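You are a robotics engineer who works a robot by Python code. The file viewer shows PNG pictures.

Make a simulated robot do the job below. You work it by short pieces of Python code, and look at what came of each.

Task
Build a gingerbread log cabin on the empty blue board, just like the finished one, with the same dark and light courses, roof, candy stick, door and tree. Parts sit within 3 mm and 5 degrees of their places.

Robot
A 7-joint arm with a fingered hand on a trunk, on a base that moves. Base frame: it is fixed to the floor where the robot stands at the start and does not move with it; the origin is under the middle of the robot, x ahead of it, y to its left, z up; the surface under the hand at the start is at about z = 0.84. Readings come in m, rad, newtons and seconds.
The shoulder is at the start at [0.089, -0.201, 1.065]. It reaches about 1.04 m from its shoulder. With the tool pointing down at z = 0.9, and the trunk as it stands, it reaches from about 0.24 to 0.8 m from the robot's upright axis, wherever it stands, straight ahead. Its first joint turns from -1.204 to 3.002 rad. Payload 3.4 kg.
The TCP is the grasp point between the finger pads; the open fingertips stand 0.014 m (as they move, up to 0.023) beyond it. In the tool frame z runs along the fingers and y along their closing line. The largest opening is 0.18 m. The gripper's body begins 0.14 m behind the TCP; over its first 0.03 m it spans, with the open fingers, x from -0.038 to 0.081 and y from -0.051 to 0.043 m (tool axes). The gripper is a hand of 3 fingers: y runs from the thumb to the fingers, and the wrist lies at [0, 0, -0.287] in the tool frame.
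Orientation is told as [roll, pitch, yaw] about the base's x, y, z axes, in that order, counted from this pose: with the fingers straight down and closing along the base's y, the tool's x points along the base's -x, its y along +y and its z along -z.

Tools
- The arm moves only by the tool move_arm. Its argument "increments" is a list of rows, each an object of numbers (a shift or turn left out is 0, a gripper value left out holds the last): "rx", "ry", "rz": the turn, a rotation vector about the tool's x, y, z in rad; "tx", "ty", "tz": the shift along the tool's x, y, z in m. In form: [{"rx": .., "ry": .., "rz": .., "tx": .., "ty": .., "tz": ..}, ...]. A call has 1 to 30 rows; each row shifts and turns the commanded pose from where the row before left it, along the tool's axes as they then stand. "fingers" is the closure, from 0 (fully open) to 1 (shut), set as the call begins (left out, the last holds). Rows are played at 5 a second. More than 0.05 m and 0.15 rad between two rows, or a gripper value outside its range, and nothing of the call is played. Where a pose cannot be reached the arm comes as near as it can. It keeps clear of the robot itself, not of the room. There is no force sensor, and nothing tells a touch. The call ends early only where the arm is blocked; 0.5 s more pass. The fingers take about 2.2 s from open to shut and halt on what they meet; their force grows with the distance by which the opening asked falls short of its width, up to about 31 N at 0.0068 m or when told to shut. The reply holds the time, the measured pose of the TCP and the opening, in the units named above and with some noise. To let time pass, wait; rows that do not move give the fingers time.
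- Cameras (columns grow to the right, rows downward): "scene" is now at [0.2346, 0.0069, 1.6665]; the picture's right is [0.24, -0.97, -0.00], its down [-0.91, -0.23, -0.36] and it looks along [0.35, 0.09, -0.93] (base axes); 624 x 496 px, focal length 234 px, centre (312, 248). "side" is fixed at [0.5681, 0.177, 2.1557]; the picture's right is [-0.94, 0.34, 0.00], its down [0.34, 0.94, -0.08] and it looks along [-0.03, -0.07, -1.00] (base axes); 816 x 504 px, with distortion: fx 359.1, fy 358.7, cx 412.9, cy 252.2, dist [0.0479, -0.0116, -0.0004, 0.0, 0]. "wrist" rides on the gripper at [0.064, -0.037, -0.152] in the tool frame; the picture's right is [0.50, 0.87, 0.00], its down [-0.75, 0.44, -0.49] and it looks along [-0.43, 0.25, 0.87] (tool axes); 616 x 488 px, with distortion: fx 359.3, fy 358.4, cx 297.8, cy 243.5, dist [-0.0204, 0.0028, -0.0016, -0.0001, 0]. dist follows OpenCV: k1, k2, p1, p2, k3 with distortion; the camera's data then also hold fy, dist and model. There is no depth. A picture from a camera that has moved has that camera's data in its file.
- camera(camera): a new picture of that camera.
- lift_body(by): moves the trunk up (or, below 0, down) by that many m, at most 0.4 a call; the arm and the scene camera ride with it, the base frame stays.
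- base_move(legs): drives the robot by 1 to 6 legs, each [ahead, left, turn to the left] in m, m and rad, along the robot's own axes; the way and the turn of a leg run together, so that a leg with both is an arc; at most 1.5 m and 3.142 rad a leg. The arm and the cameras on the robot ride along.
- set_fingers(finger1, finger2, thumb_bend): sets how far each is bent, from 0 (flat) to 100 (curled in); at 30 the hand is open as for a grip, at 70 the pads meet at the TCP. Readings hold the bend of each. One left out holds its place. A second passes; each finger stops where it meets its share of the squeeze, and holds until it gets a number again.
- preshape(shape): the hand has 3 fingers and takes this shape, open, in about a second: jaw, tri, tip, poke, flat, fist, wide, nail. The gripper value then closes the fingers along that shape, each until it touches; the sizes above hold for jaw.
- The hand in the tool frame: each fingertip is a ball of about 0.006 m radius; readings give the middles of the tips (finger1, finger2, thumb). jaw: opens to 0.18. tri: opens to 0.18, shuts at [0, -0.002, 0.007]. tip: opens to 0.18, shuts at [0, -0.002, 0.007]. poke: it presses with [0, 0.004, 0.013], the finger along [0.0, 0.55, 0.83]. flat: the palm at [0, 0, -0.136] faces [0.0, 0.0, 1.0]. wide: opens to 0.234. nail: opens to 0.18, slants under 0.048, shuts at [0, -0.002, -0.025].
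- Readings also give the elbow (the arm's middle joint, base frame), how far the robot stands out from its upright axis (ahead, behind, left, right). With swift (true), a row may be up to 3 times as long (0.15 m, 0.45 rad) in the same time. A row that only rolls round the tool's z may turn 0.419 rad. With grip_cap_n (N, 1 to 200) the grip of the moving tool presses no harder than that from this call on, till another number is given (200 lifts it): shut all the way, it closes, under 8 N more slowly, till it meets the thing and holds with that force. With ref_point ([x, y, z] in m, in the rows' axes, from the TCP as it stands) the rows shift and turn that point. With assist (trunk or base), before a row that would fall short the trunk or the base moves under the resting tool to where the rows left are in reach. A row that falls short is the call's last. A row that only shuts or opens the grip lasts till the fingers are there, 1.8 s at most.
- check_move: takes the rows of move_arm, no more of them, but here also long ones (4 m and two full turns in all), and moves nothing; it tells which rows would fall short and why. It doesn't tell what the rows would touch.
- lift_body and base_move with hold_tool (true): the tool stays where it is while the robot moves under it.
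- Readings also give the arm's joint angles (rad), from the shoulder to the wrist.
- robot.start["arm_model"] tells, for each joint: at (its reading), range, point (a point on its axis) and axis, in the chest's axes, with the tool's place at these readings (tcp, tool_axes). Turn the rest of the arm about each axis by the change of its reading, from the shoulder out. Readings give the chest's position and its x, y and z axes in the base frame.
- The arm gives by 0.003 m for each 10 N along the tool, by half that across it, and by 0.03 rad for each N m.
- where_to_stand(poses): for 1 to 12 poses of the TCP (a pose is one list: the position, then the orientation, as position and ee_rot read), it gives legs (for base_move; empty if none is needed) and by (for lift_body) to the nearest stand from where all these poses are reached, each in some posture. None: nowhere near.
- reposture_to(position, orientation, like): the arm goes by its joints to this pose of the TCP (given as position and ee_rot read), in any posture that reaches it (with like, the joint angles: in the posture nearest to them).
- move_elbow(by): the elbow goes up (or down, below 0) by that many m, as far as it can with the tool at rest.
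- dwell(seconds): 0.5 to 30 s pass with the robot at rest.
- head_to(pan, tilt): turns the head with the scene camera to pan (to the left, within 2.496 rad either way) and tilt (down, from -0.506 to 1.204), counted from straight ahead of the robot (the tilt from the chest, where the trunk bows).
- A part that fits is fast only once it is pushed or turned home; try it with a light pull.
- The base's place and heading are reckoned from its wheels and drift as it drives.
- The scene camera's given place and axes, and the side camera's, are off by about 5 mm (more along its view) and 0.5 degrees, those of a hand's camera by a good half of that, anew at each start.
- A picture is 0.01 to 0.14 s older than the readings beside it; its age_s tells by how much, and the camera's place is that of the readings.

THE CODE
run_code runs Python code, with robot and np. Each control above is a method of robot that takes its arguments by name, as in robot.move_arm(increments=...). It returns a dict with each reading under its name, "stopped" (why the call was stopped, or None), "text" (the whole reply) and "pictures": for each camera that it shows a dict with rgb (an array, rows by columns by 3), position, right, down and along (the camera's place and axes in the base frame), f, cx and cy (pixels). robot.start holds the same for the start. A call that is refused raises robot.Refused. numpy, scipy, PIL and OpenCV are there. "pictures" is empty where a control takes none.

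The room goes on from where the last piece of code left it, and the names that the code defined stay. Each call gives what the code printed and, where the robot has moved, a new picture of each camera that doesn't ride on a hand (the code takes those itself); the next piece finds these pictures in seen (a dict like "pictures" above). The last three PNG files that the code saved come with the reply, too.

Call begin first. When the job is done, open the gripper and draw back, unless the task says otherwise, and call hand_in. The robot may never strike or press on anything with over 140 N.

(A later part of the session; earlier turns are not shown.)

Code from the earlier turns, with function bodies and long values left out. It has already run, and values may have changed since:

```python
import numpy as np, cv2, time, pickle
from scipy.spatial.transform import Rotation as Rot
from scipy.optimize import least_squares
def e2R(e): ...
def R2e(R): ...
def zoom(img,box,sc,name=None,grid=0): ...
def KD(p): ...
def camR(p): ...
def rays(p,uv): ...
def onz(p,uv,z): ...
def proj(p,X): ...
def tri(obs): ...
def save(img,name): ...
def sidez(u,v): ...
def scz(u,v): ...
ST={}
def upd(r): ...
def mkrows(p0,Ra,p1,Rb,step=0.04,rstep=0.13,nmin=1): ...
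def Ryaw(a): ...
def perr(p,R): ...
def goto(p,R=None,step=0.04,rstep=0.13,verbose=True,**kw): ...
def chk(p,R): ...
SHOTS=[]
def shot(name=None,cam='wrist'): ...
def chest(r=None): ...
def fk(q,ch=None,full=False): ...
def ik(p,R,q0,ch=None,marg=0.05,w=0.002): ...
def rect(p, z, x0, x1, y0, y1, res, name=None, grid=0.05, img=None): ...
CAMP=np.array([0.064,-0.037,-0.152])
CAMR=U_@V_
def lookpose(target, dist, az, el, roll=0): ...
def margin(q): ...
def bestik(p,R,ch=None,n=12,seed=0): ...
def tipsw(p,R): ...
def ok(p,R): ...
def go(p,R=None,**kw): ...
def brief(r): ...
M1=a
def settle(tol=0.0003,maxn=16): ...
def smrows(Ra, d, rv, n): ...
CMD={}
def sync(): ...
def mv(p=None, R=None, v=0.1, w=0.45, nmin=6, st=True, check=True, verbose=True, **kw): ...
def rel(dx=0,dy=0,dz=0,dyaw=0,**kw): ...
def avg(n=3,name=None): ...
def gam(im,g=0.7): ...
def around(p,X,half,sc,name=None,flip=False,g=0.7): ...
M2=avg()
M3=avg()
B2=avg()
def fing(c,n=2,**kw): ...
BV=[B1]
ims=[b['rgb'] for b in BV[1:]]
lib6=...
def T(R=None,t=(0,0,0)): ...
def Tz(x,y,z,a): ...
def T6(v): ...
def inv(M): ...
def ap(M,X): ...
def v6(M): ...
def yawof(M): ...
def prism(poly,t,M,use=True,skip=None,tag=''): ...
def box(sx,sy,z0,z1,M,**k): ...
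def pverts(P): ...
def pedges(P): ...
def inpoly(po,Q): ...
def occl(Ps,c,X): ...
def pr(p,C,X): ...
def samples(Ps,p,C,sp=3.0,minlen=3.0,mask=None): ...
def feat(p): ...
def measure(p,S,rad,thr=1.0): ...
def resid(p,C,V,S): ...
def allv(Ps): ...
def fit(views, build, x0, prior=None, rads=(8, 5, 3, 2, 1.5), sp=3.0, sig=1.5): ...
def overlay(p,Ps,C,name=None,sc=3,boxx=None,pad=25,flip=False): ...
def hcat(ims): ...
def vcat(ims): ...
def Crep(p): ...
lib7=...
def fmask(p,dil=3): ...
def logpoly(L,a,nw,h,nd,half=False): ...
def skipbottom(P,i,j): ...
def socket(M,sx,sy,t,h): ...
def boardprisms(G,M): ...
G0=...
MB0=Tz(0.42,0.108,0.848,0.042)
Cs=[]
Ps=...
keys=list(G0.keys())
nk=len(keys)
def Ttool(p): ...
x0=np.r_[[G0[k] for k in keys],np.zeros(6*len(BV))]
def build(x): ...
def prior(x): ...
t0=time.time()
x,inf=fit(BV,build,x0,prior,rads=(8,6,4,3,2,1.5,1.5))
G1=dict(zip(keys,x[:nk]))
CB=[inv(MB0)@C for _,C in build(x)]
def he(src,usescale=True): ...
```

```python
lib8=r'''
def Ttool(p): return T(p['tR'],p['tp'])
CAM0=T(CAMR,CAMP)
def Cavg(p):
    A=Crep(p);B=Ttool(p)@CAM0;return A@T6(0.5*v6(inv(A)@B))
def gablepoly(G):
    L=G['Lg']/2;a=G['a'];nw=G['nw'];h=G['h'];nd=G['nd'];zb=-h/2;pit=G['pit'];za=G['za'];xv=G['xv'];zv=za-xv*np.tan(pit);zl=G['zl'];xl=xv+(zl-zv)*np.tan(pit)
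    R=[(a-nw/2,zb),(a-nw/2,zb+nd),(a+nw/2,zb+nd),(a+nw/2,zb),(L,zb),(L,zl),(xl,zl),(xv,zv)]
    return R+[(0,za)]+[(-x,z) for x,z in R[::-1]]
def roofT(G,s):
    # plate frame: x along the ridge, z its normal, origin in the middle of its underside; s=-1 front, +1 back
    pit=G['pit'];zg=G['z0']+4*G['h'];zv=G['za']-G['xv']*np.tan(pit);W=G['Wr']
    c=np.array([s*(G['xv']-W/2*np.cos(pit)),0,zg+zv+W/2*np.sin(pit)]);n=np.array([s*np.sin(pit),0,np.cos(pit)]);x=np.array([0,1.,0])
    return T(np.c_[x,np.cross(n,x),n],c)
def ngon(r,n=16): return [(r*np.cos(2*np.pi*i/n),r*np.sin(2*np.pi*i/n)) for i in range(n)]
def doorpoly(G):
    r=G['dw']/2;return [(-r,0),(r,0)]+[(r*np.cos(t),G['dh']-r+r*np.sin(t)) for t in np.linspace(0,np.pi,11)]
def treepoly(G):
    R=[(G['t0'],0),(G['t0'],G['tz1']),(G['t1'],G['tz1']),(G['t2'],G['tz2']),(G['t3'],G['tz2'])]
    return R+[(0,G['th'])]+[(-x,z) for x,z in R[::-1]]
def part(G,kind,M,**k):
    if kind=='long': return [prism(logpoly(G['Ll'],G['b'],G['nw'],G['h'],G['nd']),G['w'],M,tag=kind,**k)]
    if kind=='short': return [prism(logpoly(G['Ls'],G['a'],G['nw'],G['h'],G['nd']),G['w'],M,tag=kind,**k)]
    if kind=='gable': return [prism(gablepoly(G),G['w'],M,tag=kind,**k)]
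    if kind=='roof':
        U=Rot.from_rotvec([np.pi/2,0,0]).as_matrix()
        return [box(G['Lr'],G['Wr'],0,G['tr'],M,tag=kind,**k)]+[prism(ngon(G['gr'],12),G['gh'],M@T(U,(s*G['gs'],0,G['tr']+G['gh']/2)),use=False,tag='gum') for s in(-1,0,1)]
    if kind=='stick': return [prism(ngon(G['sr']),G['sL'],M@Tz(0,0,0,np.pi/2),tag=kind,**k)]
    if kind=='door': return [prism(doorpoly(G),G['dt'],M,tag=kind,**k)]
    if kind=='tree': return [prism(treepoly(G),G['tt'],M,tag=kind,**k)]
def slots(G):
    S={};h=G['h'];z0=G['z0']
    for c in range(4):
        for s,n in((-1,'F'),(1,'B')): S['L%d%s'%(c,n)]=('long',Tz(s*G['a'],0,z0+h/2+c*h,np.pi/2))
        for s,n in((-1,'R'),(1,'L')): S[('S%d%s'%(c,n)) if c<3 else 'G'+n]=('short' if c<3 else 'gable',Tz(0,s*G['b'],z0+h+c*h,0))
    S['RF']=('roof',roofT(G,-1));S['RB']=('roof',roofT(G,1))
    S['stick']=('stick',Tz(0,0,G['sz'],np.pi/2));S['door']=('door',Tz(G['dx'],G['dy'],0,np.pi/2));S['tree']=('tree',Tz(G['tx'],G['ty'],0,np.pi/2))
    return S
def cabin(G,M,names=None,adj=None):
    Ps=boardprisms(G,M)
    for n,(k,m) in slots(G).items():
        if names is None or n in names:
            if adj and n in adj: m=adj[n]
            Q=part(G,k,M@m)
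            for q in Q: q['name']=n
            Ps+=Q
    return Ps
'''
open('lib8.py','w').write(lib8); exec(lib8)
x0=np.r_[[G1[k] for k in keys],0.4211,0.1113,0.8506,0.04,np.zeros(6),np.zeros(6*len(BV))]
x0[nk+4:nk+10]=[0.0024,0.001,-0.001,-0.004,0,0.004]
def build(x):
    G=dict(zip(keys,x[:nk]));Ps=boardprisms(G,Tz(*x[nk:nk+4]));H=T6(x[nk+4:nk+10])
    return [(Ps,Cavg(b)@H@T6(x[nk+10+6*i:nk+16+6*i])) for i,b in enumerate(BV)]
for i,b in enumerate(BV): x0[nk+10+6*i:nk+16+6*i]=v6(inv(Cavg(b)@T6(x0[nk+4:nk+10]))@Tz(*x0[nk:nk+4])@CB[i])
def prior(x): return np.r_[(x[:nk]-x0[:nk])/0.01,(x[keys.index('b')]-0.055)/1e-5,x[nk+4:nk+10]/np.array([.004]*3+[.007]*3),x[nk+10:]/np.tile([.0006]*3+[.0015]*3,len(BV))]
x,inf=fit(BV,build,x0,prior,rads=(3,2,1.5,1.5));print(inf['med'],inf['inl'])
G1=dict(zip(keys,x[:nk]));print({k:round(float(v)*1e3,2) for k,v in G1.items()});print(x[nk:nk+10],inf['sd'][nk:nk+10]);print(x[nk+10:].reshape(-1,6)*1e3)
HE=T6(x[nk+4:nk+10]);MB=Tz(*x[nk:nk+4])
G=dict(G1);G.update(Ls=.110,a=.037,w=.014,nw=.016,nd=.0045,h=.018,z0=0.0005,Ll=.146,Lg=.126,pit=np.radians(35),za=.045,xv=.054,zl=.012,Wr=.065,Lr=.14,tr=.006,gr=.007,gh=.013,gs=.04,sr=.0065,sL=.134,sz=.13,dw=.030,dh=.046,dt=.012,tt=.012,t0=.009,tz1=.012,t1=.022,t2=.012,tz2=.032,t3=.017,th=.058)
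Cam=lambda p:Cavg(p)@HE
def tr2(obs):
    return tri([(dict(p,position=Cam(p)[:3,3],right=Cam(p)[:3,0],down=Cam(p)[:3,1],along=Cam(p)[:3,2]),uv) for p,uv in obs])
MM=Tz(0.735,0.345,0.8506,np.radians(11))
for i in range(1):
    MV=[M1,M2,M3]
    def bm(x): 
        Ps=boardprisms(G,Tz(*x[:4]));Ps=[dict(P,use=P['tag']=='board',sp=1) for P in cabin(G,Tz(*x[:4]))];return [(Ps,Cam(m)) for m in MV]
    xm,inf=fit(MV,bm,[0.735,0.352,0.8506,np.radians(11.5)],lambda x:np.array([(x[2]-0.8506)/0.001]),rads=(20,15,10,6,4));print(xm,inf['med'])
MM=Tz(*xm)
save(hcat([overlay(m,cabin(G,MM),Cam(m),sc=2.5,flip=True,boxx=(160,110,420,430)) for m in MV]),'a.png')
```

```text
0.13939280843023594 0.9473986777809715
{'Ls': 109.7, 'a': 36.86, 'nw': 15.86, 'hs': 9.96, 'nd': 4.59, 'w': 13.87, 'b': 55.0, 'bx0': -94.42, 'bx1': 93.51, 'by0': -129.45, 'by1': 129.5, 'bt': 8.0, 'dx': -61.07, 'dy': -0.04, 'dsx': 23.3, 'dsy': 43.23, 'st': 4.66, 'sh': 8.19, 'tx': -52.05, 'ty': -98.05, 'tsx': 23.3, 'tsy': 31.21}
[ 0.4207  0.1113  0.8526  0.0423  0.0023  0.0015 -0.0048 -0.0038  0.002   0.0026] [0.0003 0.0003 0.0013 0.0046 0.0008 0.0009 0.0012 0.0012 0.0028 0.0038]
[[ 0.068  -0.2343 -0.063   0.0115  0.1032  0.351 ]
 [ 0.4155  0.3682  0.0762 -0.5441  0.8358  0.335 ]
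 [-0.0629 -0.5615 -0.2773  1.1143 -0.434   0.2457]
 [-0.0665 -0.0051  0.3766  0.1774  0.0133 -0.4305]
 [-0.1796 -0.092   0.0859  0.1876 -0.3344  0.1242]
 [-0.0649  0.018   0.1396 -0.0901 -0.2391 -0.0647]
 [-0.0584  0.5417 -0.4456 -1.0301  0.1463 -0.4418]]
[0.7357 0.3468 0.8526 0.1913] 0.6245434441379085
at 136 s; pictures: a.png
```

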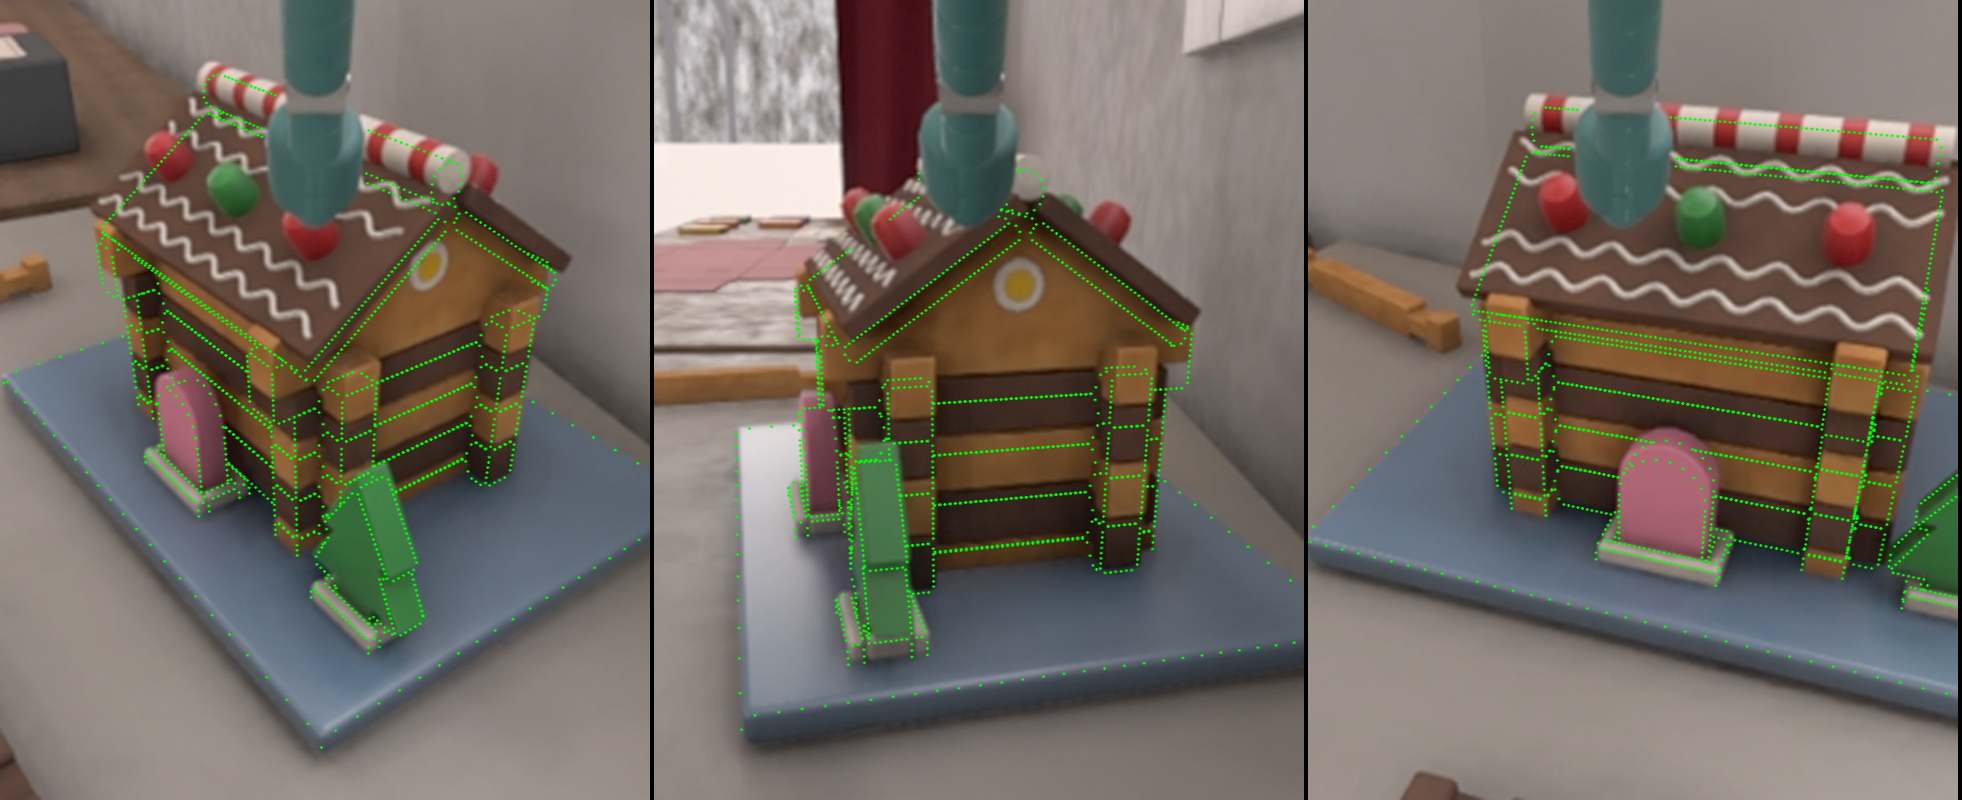

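```python
G.update(h=.020,nd=.005,hs=.010,z0=0.0,za=.046,xv=.0555,Wr=.067,Lr=.15,sL=.14,sz=.140,dh=.050,th=.060,tz1=.011,tz2=.033)
k2=['h','Ll','Lg','pit','za','xv','zl','Wr','Lr','tr','sr','sL','sz','dw','dh','dt','tt','t0','tz1','t1','t2','tz2','t3','th','w','nw','Ls','a'];n2=len(k2)
x0=np.r_[[G[k] for k in k2],xm,np.zeros(18)]
def bm(x):
    g=dict(G);g.update(zip(k2,x[:n2]));g['nd']=g['h']/4;Ps=cabin(g,Tz(*x[n2:n2+4]));return [(Ps,Cam(m)@T6(x[n2+4+6*i:n2+10+6*i])) for i,m in enumerate(MV)]
sg=np.array([0.1 if k=='pit' else (0.0002 if k in('w','nw','Ls','a') else 0.004) for k in k2])
x,inf=fit(MV,bm,x0,lambda x:np.r_[(x[:n2]-x0[:n2])/sg,x[n2+4:]/np.tile([.0015]*3+[.003]*3,3)],rads=(5,4,3,3,2,2,1.5));print(inf['med'],inf['inl'])
print({k:round(float(v)*1e3,2) for k,v in zip(k2,x)},np.degrees(x[3]),x[n2:n2+4],x[n2+4:].reshape(-1,6)*1e3)
B=bm(x);xM=x
save(hcat([overlay(m,Ps,C,sc=3,flip=True,boxx=(185,150,395,410)) for m,(Ps,C) in zip(MV,B)]),'a.png')
```

```text
0.28733332787573923 0.7918612408272181
{'h': 20.28, 'Ll': 149.33, 'Lg': 125.31, 'pit': 613.73, 'za': 43.41, 'xv': 54.95, 'zl': 11.65, 'Wr': 65.3, 'Lr': 149.82, 'tr': 6.38, 'sr': 3.64, 'sL': 140.0, 'sz': 135.85, 'dw': 31.6, 'dh': 50.11, 'dt': 11.52, 'tt': 11.8, 't0': 9.66, 'tz1': 12.17, 't1': 23.5, 't2': 10.5, 'tz2': 32.42, 't3': 17.46, 'th': 61.68, 'w': 13.96, 'nw': 15.96, 'Ls': 109.84, 'a': 37.04} 35.16422928404276 [0.7364 0.3474 0.8539 0.1934] [[-0.4728 -0.0717 -0.2537  0.0099 -0.4413 -0.3281]
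 [ 0.0126 -0.3979 -0.1033  0.0926 -0.3093 -0.4708]
 [ 0.7201  0.2372 -0.089   0.0275  0.6176 -0.094 ]]
at 136 s; pictures: a.png
```

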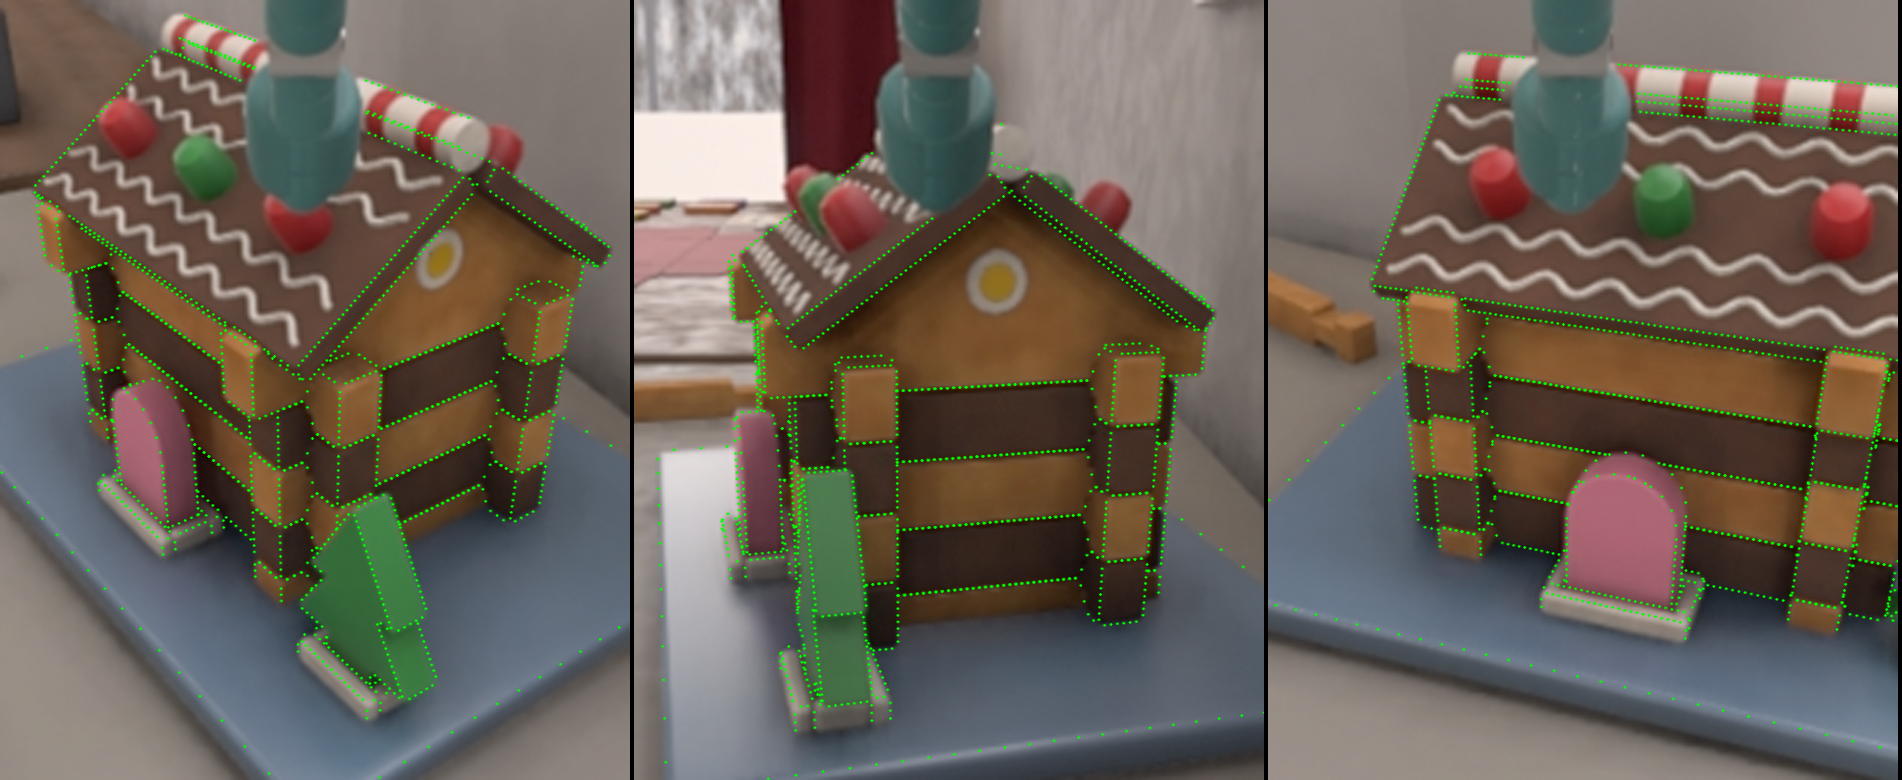

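```python
G.update({k:float(v) for k,v in zip(k2,xM)});G.update(w=.014,nw=.016,Ls=.110,a=.037,Ll=.1495,nd=.005,sr=.0065,sz=.1345,sL=.14,pit=np.radians(35))
AV=BV+MV+[B2];na=len(AV)
k3=['h','hs','sz','sr','bt'];n3=len(k3)
ML=Tz(0.533,-0.108,0.853,np.radians(9))
xl,inf=fit([B2],lambda x:[(part(G,'short',Tz(*x)),Cam(B2))],[0.533,-0.108,0.853,np.radians(9)],lambda x:np.array([(x[2]-0.853)/0.003]),rads=(20,15,10,6,4,3,2));print(xl,inf['med'],inf['inl'])
x0=np.r_[[G[k] for k in k3],MB[:3,3],yawof(MB),xM[n2],xM[n2+1],xM[n2+3],xl[[0,1,3]],0.020,v6(HE),np.zeros(6*na)]
x0[4]=x0[7]-xl[2]+0.01
def bj(x):
    g=dict(G);g.update(zip(k3,x[:n3]));y=x[n3:]
    P1=boardprisms(g,Tz(*y[:4]));P2=cabin(g,Tz(y[4],y[5],y[2],y[6]));P3=part(dict(g,h=y[10]),'short',Tz(y[7],y[8],y[2]-g['bt']+y[10]/2,y[9]));H=T6(y[11:17])
    return [(P1 if i<7 else P2 if i<10 else P3,Cavg(m)@H@T6(y[17+6*i:23+6*i])) for i,m in enumerate(AV)]
x,inf=fit(AV,bj,x0,lambda x:np.r_[(x[:n3]-x0[:n3])/np.array([.001,.001,.002,.0005,.003]),x[n3+11:n3+17]/np.array([.004]*3+[.007]*3),x[n3+17:]/np.tile([.0006]*3+[.0015]*3,na)],rads=(4,3,3,2,2,1.5));print(inf['med'],inf['inl'])
print(dict(zip(k3,x[:n3]*1e3)),x[n3:n3+17],inf['sd'][n3:n3+17]);print(x[n3+17:].reshape(-1,6)*1e3)
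xJ=x;B=bj(x);HE=T6(x[n3+11:n3+17]);MB=Tz(*x[n3:n3+4]);G.update(zip(k3,x[:n3]))
TC=CAM0@HE;print(TC)
im=gam(zoom(ims[1] if False else SHOTS[[i for i,s in enumerate(SHOTS) if abs(s['r']['width']-0.0184)<1e-4][0]]['rgb'],(195,145,395,315),5))
pp=B2
for tp in [[0.013,0.0075,0.007],[-0.013,0.0075,0.007],[0,-0.015,0.007]]:
    u,v=pr(pp,TC,tp)[0];d=ap(inv(TC),tp)[2];cv2.circle(im,(int((u-195+.5)*5),int((v-145+.5)*5)),int(0.006/d*359*5),(255,0,0),1)
save(hcat([im,vcat([overlay(B2,*B[-1],sc=4),overlay(M2,*B[8],sc=4,flip=True,boxx=(190,260,390,380))])]),'a.png')
```

```text
[ 0.5323 -0.1072  0.8482  0.1796] 0.2838841334425334 0.7272727272727273
0.19666590123059452 0.8791609667122663
{'h': np.float64(20.283544861869114), 'hs': np.float64(10.005868748446002), 'sz': np.float64(132.8746451804208), 'sr': np.float64(6.650660821595045), 'bt': np.float64(13.334081709472425)} [ 0.4207  0.1112  0.854   0.043   0.736   0.347   0.1943  0.5323 -0.108   0.1808  0.0185  0.0022  0.0022 -0.006  -0.0032  0.0023  0.002 ] [0.0003 0.0003 0.0011 0.0027 0.0006 0.0006 0.0031 0.0008 0.0011 0.0069 0.0002 0.0006 0.0007 0.0009 0.001  0.0021 0.0021]
[[ 0.0389  0.3015  0.1545 -0.464   0.0614  0.438 ]
 [ 0.4169  0.4445 -0.0873 -0.748   0.8663  0.3502]
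 [-0.0224 -0.4614 -0.3664  0.7096 -0.3221  0.2519]
 [-0.0034  0.1592  0.323  -0.3035 -0.0752 -0.4025]
 [-0.2262  0.1467 -0.0104 -0.1273 -0.3783  0.0358]
 [-0.1223  0.0702 -0.0311 -0.2273 -0.34   -0.0573]
 [-0.1761  0.6384 -0.5364 -1.2695 -0.0255 -0.4906]
 [-0.3632 -0.4292  0.023   0.7718 -0.6255 -0.002 ]
 [ 0.0647 -0.5979  0.1609  0.9092  0.114  -0.2331]
 [ 0.4439 -0.1829  0.2135  0.5477  0.8344  0.2086]
 [-0.0002 -0.04    0.0231  0.0566 -0.004  -0.0065]]
[[ 0.4961 -0.7547 -0.4292  0.066 ]
 [ 0.8682  0.4298  0.2478 -0.0356]
 [-0.0025 -0.4956  0.8685 -0.1582]
 [ 0.      0.      0.      1.    ]]
at 136 s; pictures: a.png
```

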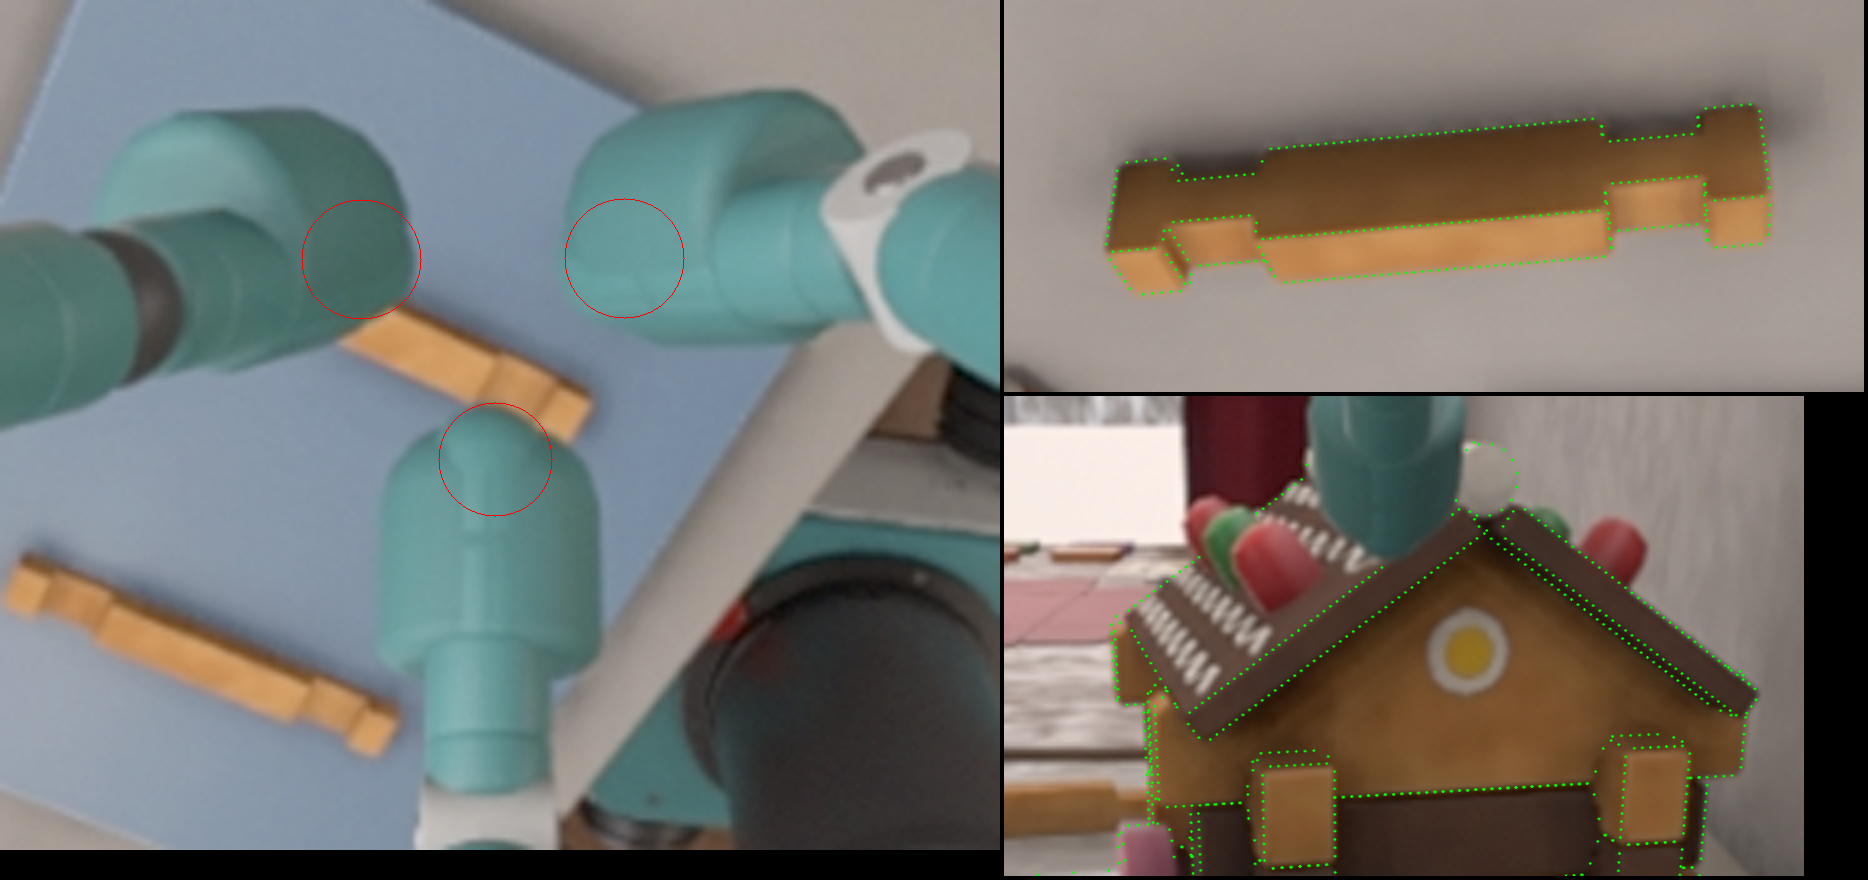

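```python
lib9=r'''
def Cam(p): return Cavg(p)@HE
def part(G,kind,M,**k):
    if kind=='long': return [prism(logpoly(G['Ll'],G['b'],G['nw'],G['hl'],G['nl']),G['w'],M,tag=kind,**k)]
    if kind=='short': return [prism(logpoly(G['Ls'],G['a'],G['nw'],G['hl'],G['nl']),G['w'],M,tag=kind,**k)]
    if kind=='gable': return [prism(gablepoly(dict(G,h=G['hl'],nd=G['nl'])),G['w'],M,tag=kind,**k)]
    if kind=='roof':
        U=Rot.from_rotvec([np.pi/2,0,0]).as_matrix()
        return [box(G['Lr'],G['Wr'],0,G['tr'],M,tag=kind,**k)]+[prism(ngon(G['gr'],12),G['gh'],M@T(U,(s*G['gs'],0,G['tr']+G['gh']/2)),use=False,tag='gum') for s in(-1,0,1)]
    if kind=='stick': return [prism(ngon(G['sr']),G['sL'],M@Tz(0,0,0,np.pi/2),tag=kind,**k)]
    if kind=='door': return [prism(doorpoly(G),G['dt'],M,tag=kind,**k)]
    if kind=='tree': return [prism(treepoly(G),G['tt'],M,tag=kind,**k)]
def look(n=2):
    p=avg(n);fmask(p);return p
def colmap(p,col):
    F=feat(p);L,a,b=F[...,0],F[...,1],F[...,2]
    if col=='light': m=(b>17)&(a>4)&(b>a*0.9)
    elif col=='dark': m=(L<42)&(a>4.5)&(b>2)&(b<17)
    elif col=='pink': m=(a>16)&(b<12)
    elif col=='green': m=(a<-12)&(b>6)
    elif col=='blue': m=b<-4
    return m
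def surfpts(Ps,n=400,seed=0):
    rg=np.random.default_rng(seed);P=Ps[0];lo=P['poly'].min(0);hi=P['poly'].max(0);Q=rg.uniform(lo,hi,(n*3,2));Q=Q[inpoly(P['poly'],Q)][:n]
    return ap(P['M'],np.c_[Q[:,0],rg.choice([-.45,.45],len(Q))*P['t'],Q[:,1]])
def coarse(p,C,kind,col,x0,rng=0.02,arng=0.2):
    m=colmap(p,col).astype(np.float32)*2-1;m=cv2.GaussianBlur(m,(0,0),1.5);m[p['mask']]=0.5
    X=surfpts(part(G,kind,np.eye(4)),300);x=np.array(x0,float)
    for rr,ar,k in((rng,arng,9),(rng/4,arng/4,5)):
        best=(-9,None)
        g=np.linspace(-rr,rr,k+4);D=np.array([[i,j,0] for i in g for j in g])
        for da in np.linspace(-ar,ar,k):
            Y=ap(Tz(x[0],x[1],x[2],x[3]+da),X);uv=pr(p,C,(Y[None]+D[:,None]).reshape(-1,3)).astype(np.float32).reshape(len(D),-1,2)
            s=cv2.remap(m,uv[...,0],uv[...,1],cv2.INTER_LINEAR,borderValue=0).mean(1);i=s.argmax()
            if s[i]>best[0]: best=(s[i],x+np.r_[D[i],da])
        x=best[1]
    return x,best[0]
def locate(p,kind,col,x0,zs=0.002,co=True,C=None,**k):
    C=Cam(p) if C is None else C;s=0;z0=x0[2]
    if co: x0,s=coarse(p,C,kind,col,x0,**k)
    x,inf=fit([p],lambda x:[(part(G,kind,Tz(*x)),C)],x0,lambda x:np.array([(x[2]-z0)/zs]),rads=(6,4,3,2,1.5,1.5),sp=2.5)
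    print('locate',kind,np.round(x[:3],4),'yaw %.1f'%np.degrees(x[3]),'score %.2f med %.2f inl %.2f n %d'%(s,inf['med'],inf['inl'],inf['n']))
    return x
Z=[{'tx':0}]
def fing(c,n=2,**kw): return upd(robot.move_arm(increments=Z*n,fingers=c,**kw))
def mvm(p,R,**k):
    # move so that the measured pose comes to p,R (takes the present offset into account)
    return mv(CMD['p']+np.array(p)-ST['p'],R@ST['R'].T@CMD['R'],**k)
'''
open('lib9.py','w').write(lib9); exec(lib9)
G.update(hl=0.019,nl=0.0045,bt=0.010)
LV=[]
mv([0.45,0.15,0.97],Ryaw(np.radians(60)),st=False,verbose=False)
for dz,yw in [(0.14,102),(0.07,140),(0.07,60),(0.05,102)]:
    mv([0.567,0.278,0.852+dz],Ryaw(np.radians(yw)));p=look();LV.append(p)
    xl=locate(p,'long','dark',[0.567,0.278,0.853,np.radians(102)])
save(hcat([overlay(p,part(G,'long',Tz(*xl)),Cam(p),sc=2) for p in LV]),'a.png')
```

```text
at [0.5677 0.2798 0.9897] cmd-meas [-0.7 -1.8  2.3] [ 0.06 -0.28  0.53] q [ 1.1   0.96 -0.99  1.72 -1.82  1.79  0.85] ns 4
locate long [0.5676 0.2758 0.8509] yaw 102.0 score 0.72 med 0.19 inl 0.93 n 259
at [0.5685 0.2786 0.9201] cmd-meas [-1.5 -0.6  1.9] [ 0.14 -0.19  0.31] q [ 1.03  0.96 -1.07  1.69 -1.87  1.65  0.16] ns 2
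locate long [0.5674 0.2753 0.8499] yaw 102.0 score 0.85 med 0.40 inl 0.96 n 325
at [0.5703 0.2795 0.9215] cmd-meas [-3.3 -1.5  0.5] [-0.01 -0.13  0.13] q [ 0.96  0.94 -0.95  1.69 -1.92  1.7   1.53] ns 3
locate long [0.5676 0.276  0.8505] yaw 102.1 score 0.70 med 0.24 inl 0.89 n 325
at [0.5699 0.2786 0.901 ] cmd-meas [-2.9 -0.6  1. ] [ 0.18 -0.31  0.19] q [ 0.97  0.94 -1.02  1.67 -1.91  1.64  0.81] ns 2
locate long [0.5677 0.2756 0.85  ] yaw 102.1 score 0.81 med 0.31 inl 0.94 n 358
at 155 s; pictures: scene, side, a.png
```

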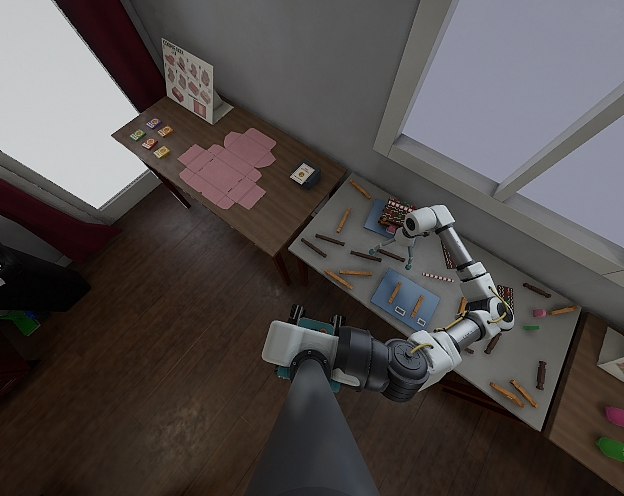

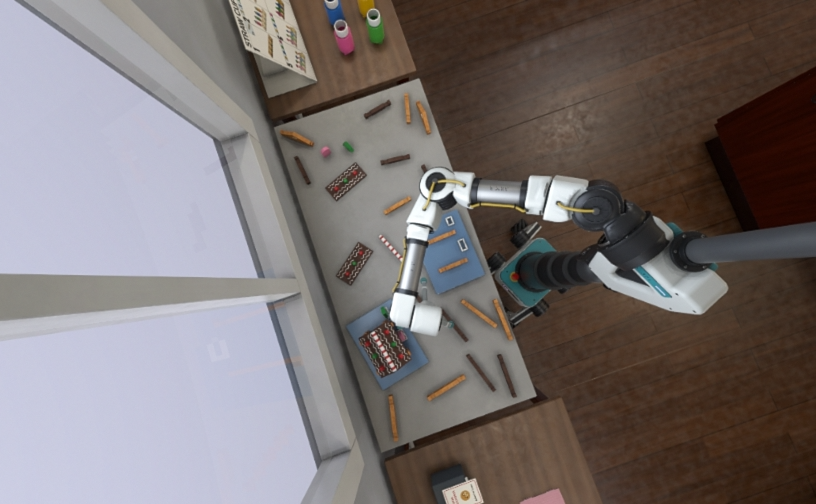

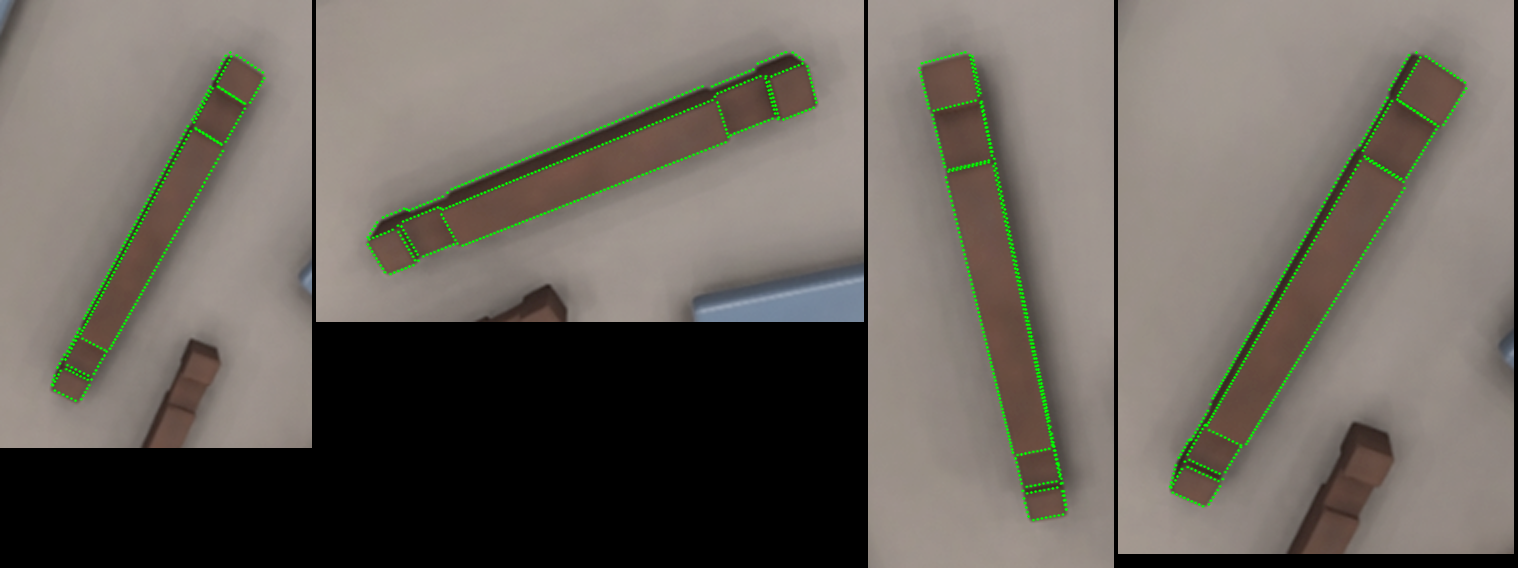

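```python
lib10=r'''
def toolest(p): return Cam(p)@inv(CAM0@HE)
def moveto_est(Tnow,Tdes,**k):
    return mv(CMD['p']+Tdes[:3,3]-Tnow[:3,3],Tdes[:3,:3]@Tnow[:3,:3].T@CMD['R'],**k)
FLIP=T(np.diag([-1.,1,-1]))   # part frame (z up) -> tool frame (z down), tool yaw = part yaw
def gripT(xp,gz,gy=-0.0043,gx=0):
    # tool pose so that the ball centres are gz above the part's origin
    return Tz(*xp)@T(None,(gx,-gy,gz+0.007))@FLIP
def showerr(Tnow,Tdes):
    e=Tdes[:3,3]-Tnow[:3,3];w=Rot.from_matrix(Tdes[:3,:3]@Tnow[:3,:3].T).as_rotvec();print('  err mm',np.round(e*1e3,1),'deg',np.round(np.degrees(w),2));return e,w
def up(M,dz): return T(None,(0,0,dz))@M
'''
open('lib10.py','w').write(lib10); exec(lib10)
fing(0.7);upd(robot.dwell(seconds=0.5))
Td=gripT(xl,0.0035);moveto_est(toolest(p),up(Td,0.022),v=0.04)
p=look();xl=locate(p,'long','dark',xl,co=False);Td=gripT(xl,0.0035);showerr(toolest(p),Td)
moveto_est(toolest(p),Td,v=0.02)
p=look();xl=locate(p,'long','dark',xl,co=False);showerr(toolest(p),gripT(xl,0.0035))
im=overlay(p,part(G,'long',Tz(*xl)),Cam(p),sc=2,boxx=(0,0,616,488));m=cv2.resize(p['mask'].astype(np.uint8),None,fx=2,fy=2,interpolation=0);c,_=cv2.findContours(m,cv2.RETR_LIST,cv2.CHAIN_APPROX_SIMPLE);cv2.drawContours(im,c,-1,(255,0,0),1);save(im,'a.png')
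```

```text
at [0.5631 0.2759 0.8824] cmd-meas [-2.1 -1.2  1.1] [-0.   -0.28  0.34] q [ 0.93  0.96 -1.03  1.69 -1.93  1.59  0.81] ns 3
locate long [0.5678 0.2753 0.8495] yaw 102.0 score 0.00 med 0.22 inl 0.88 n 391
  err mm [  0.5  -0.8 -21.8] deg [-0.17  0.08  0.13]
at [0.5643 0.2751 0.8602] cmd-meas [-2.8 -1.2  1.5] [-0.17 -0.19  0.48] q [ 0.91  0.95 -1.04  1.66 -1.95  1.56  0.8 ] ns 3
locate long [0.5678 0.2753 0.8498] yaw 102.1 score 0.00 med 0.26 inl 0.87 n 415
  err mm [-0.5 -0.2 -1.1] deg [-0.21  0.09  0.16]
at 164 s; pictures: scene, side, a.png
```

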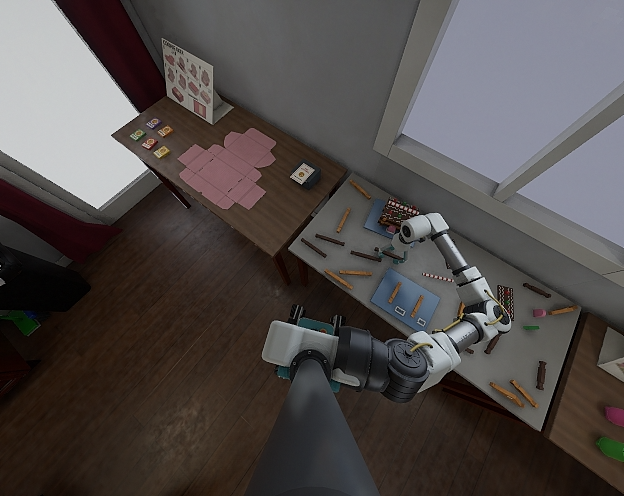

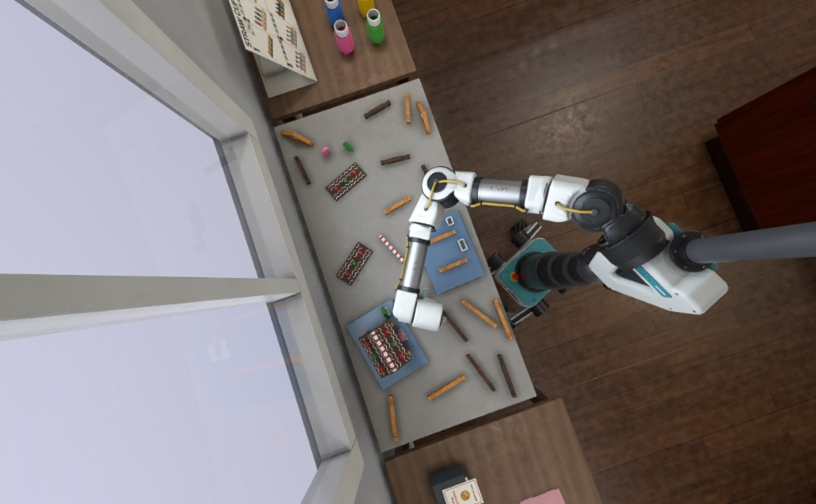

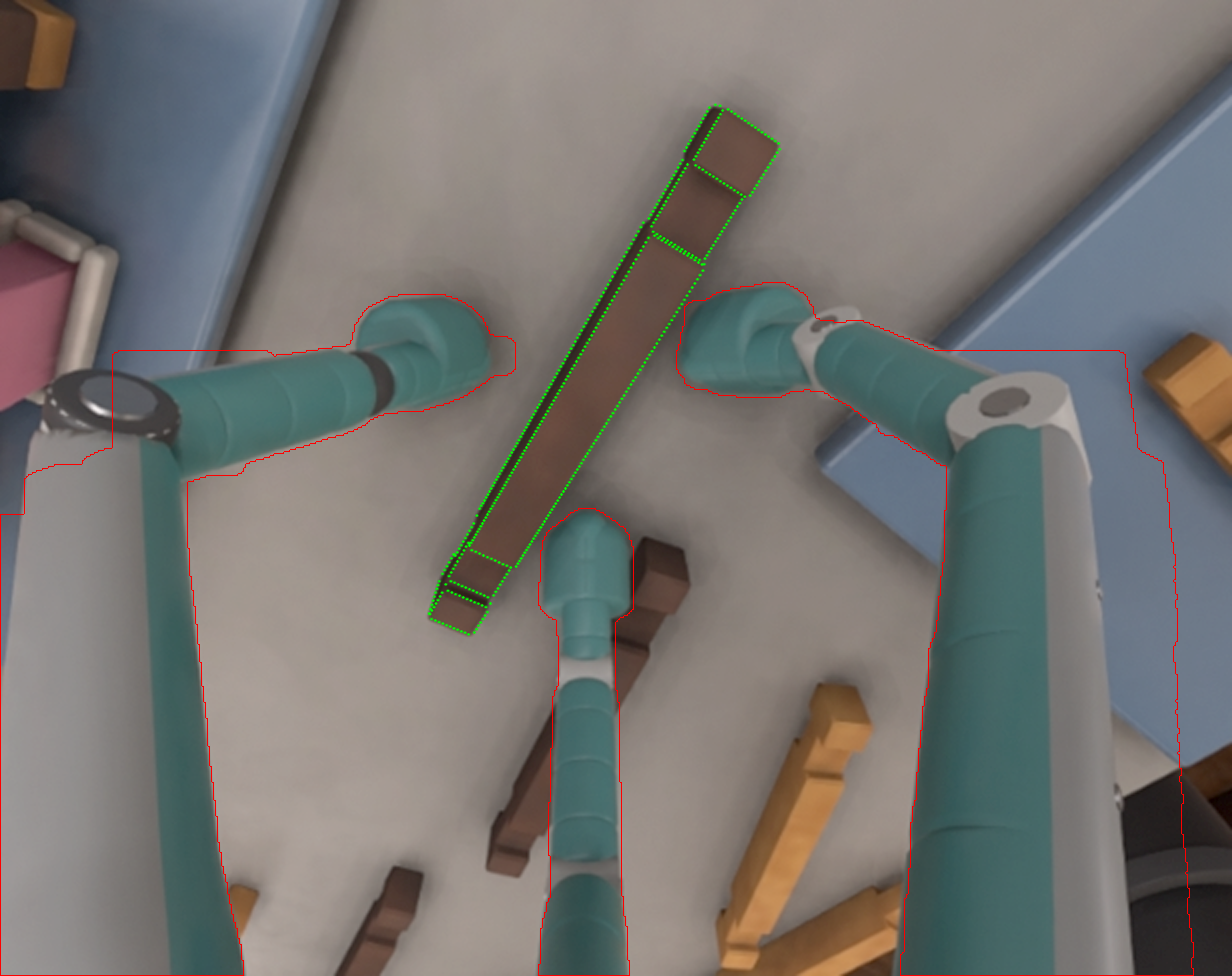

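```python
TC=CAM0@HE
def inhand(p,kind,H0,sig=(.003,.003,.003,.1,.05,.05),rads=(8,6,4,3,2,1.5,1.5),verbose=True):
    x,inf=fit([p],lambda x:[(part(G,kind,H0@T6(x)),TC)],np.zeros(6),lambda x:x/np.array(sig),rads=rads,sp=2.0)
    H=H0@T6(x)
    if verbose: print('inhand',np.round(H[:3,3]*1e3,1),'rot',np.round(np.degrees(v6(FLIP@H)[3:]),1),'med %.2f inl %.2f'%(inf['med'],inf['inl']),'sd',np.round(inf['sd']*1e3,1))
    return H
H0=inv(toolest(p))@Tz(*xl);print(H0[:3,3])
rel(dz=-0.0007,verbose=False,nmin=2)
r=fing(1.0,n=3,grip_cap_n=10);upd(robot.dwell(seconds=1));print(ST['r']['width'],ST['r']['bend'],ST['r']['fingertips'])
p1=look();H1=inhand(p1,'long',H0)
rel(dz=0.03,v=0.03);print(ST['r']['width'],ST['r']['bend'],ST['r']['fingertips'])
p2=look();H2=inhand(p2,'long',H1)
save(hcat([overlay(q,part(G,'long',h),TC,sc=3) for q,h in((p1,H1),(p2,H2))]),'a.png')
```

```text
[ 0.0001 -0.0037  0.0116]
0.0165 [70.0, 71.0, 64.0] [[0.007, 0.0033, 0.0045], [-0.0034, 0.0049, 0.0064], [-0.0006, -0.0165, 0.0062]]
inhand [ 1.5 -7.3  6.4] rot [4.7 1.1 5.3] med 0.29 inl 0.87 sd [0.1 0.1 0.6 5.7 8.7 1.2]
at [0.5659 0.2749 0.8908] cmd-meas [-4.4 -1.   0.2] [-0.17 -0.19  0.48] q [ 0.94  0.96 -1.02  1.69 -1.92  1.61  0.81] ns 2
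0.0162 [70.0, 71.0, 64.0] [[0.007, 0.0033, 0.0045], [-0.0023, 0.004, 0.0059], [-0.0002, -0.0182, 0.0075]]
inhand [ 2.2 -8.3  4.8] rot [5.3 1.2 3.8] med 0.25 inl 0.89 sd [0.2 0.1 0.7 5.6 8.8 1.1]
at 172 s; pictures: scene, side, a.png
```

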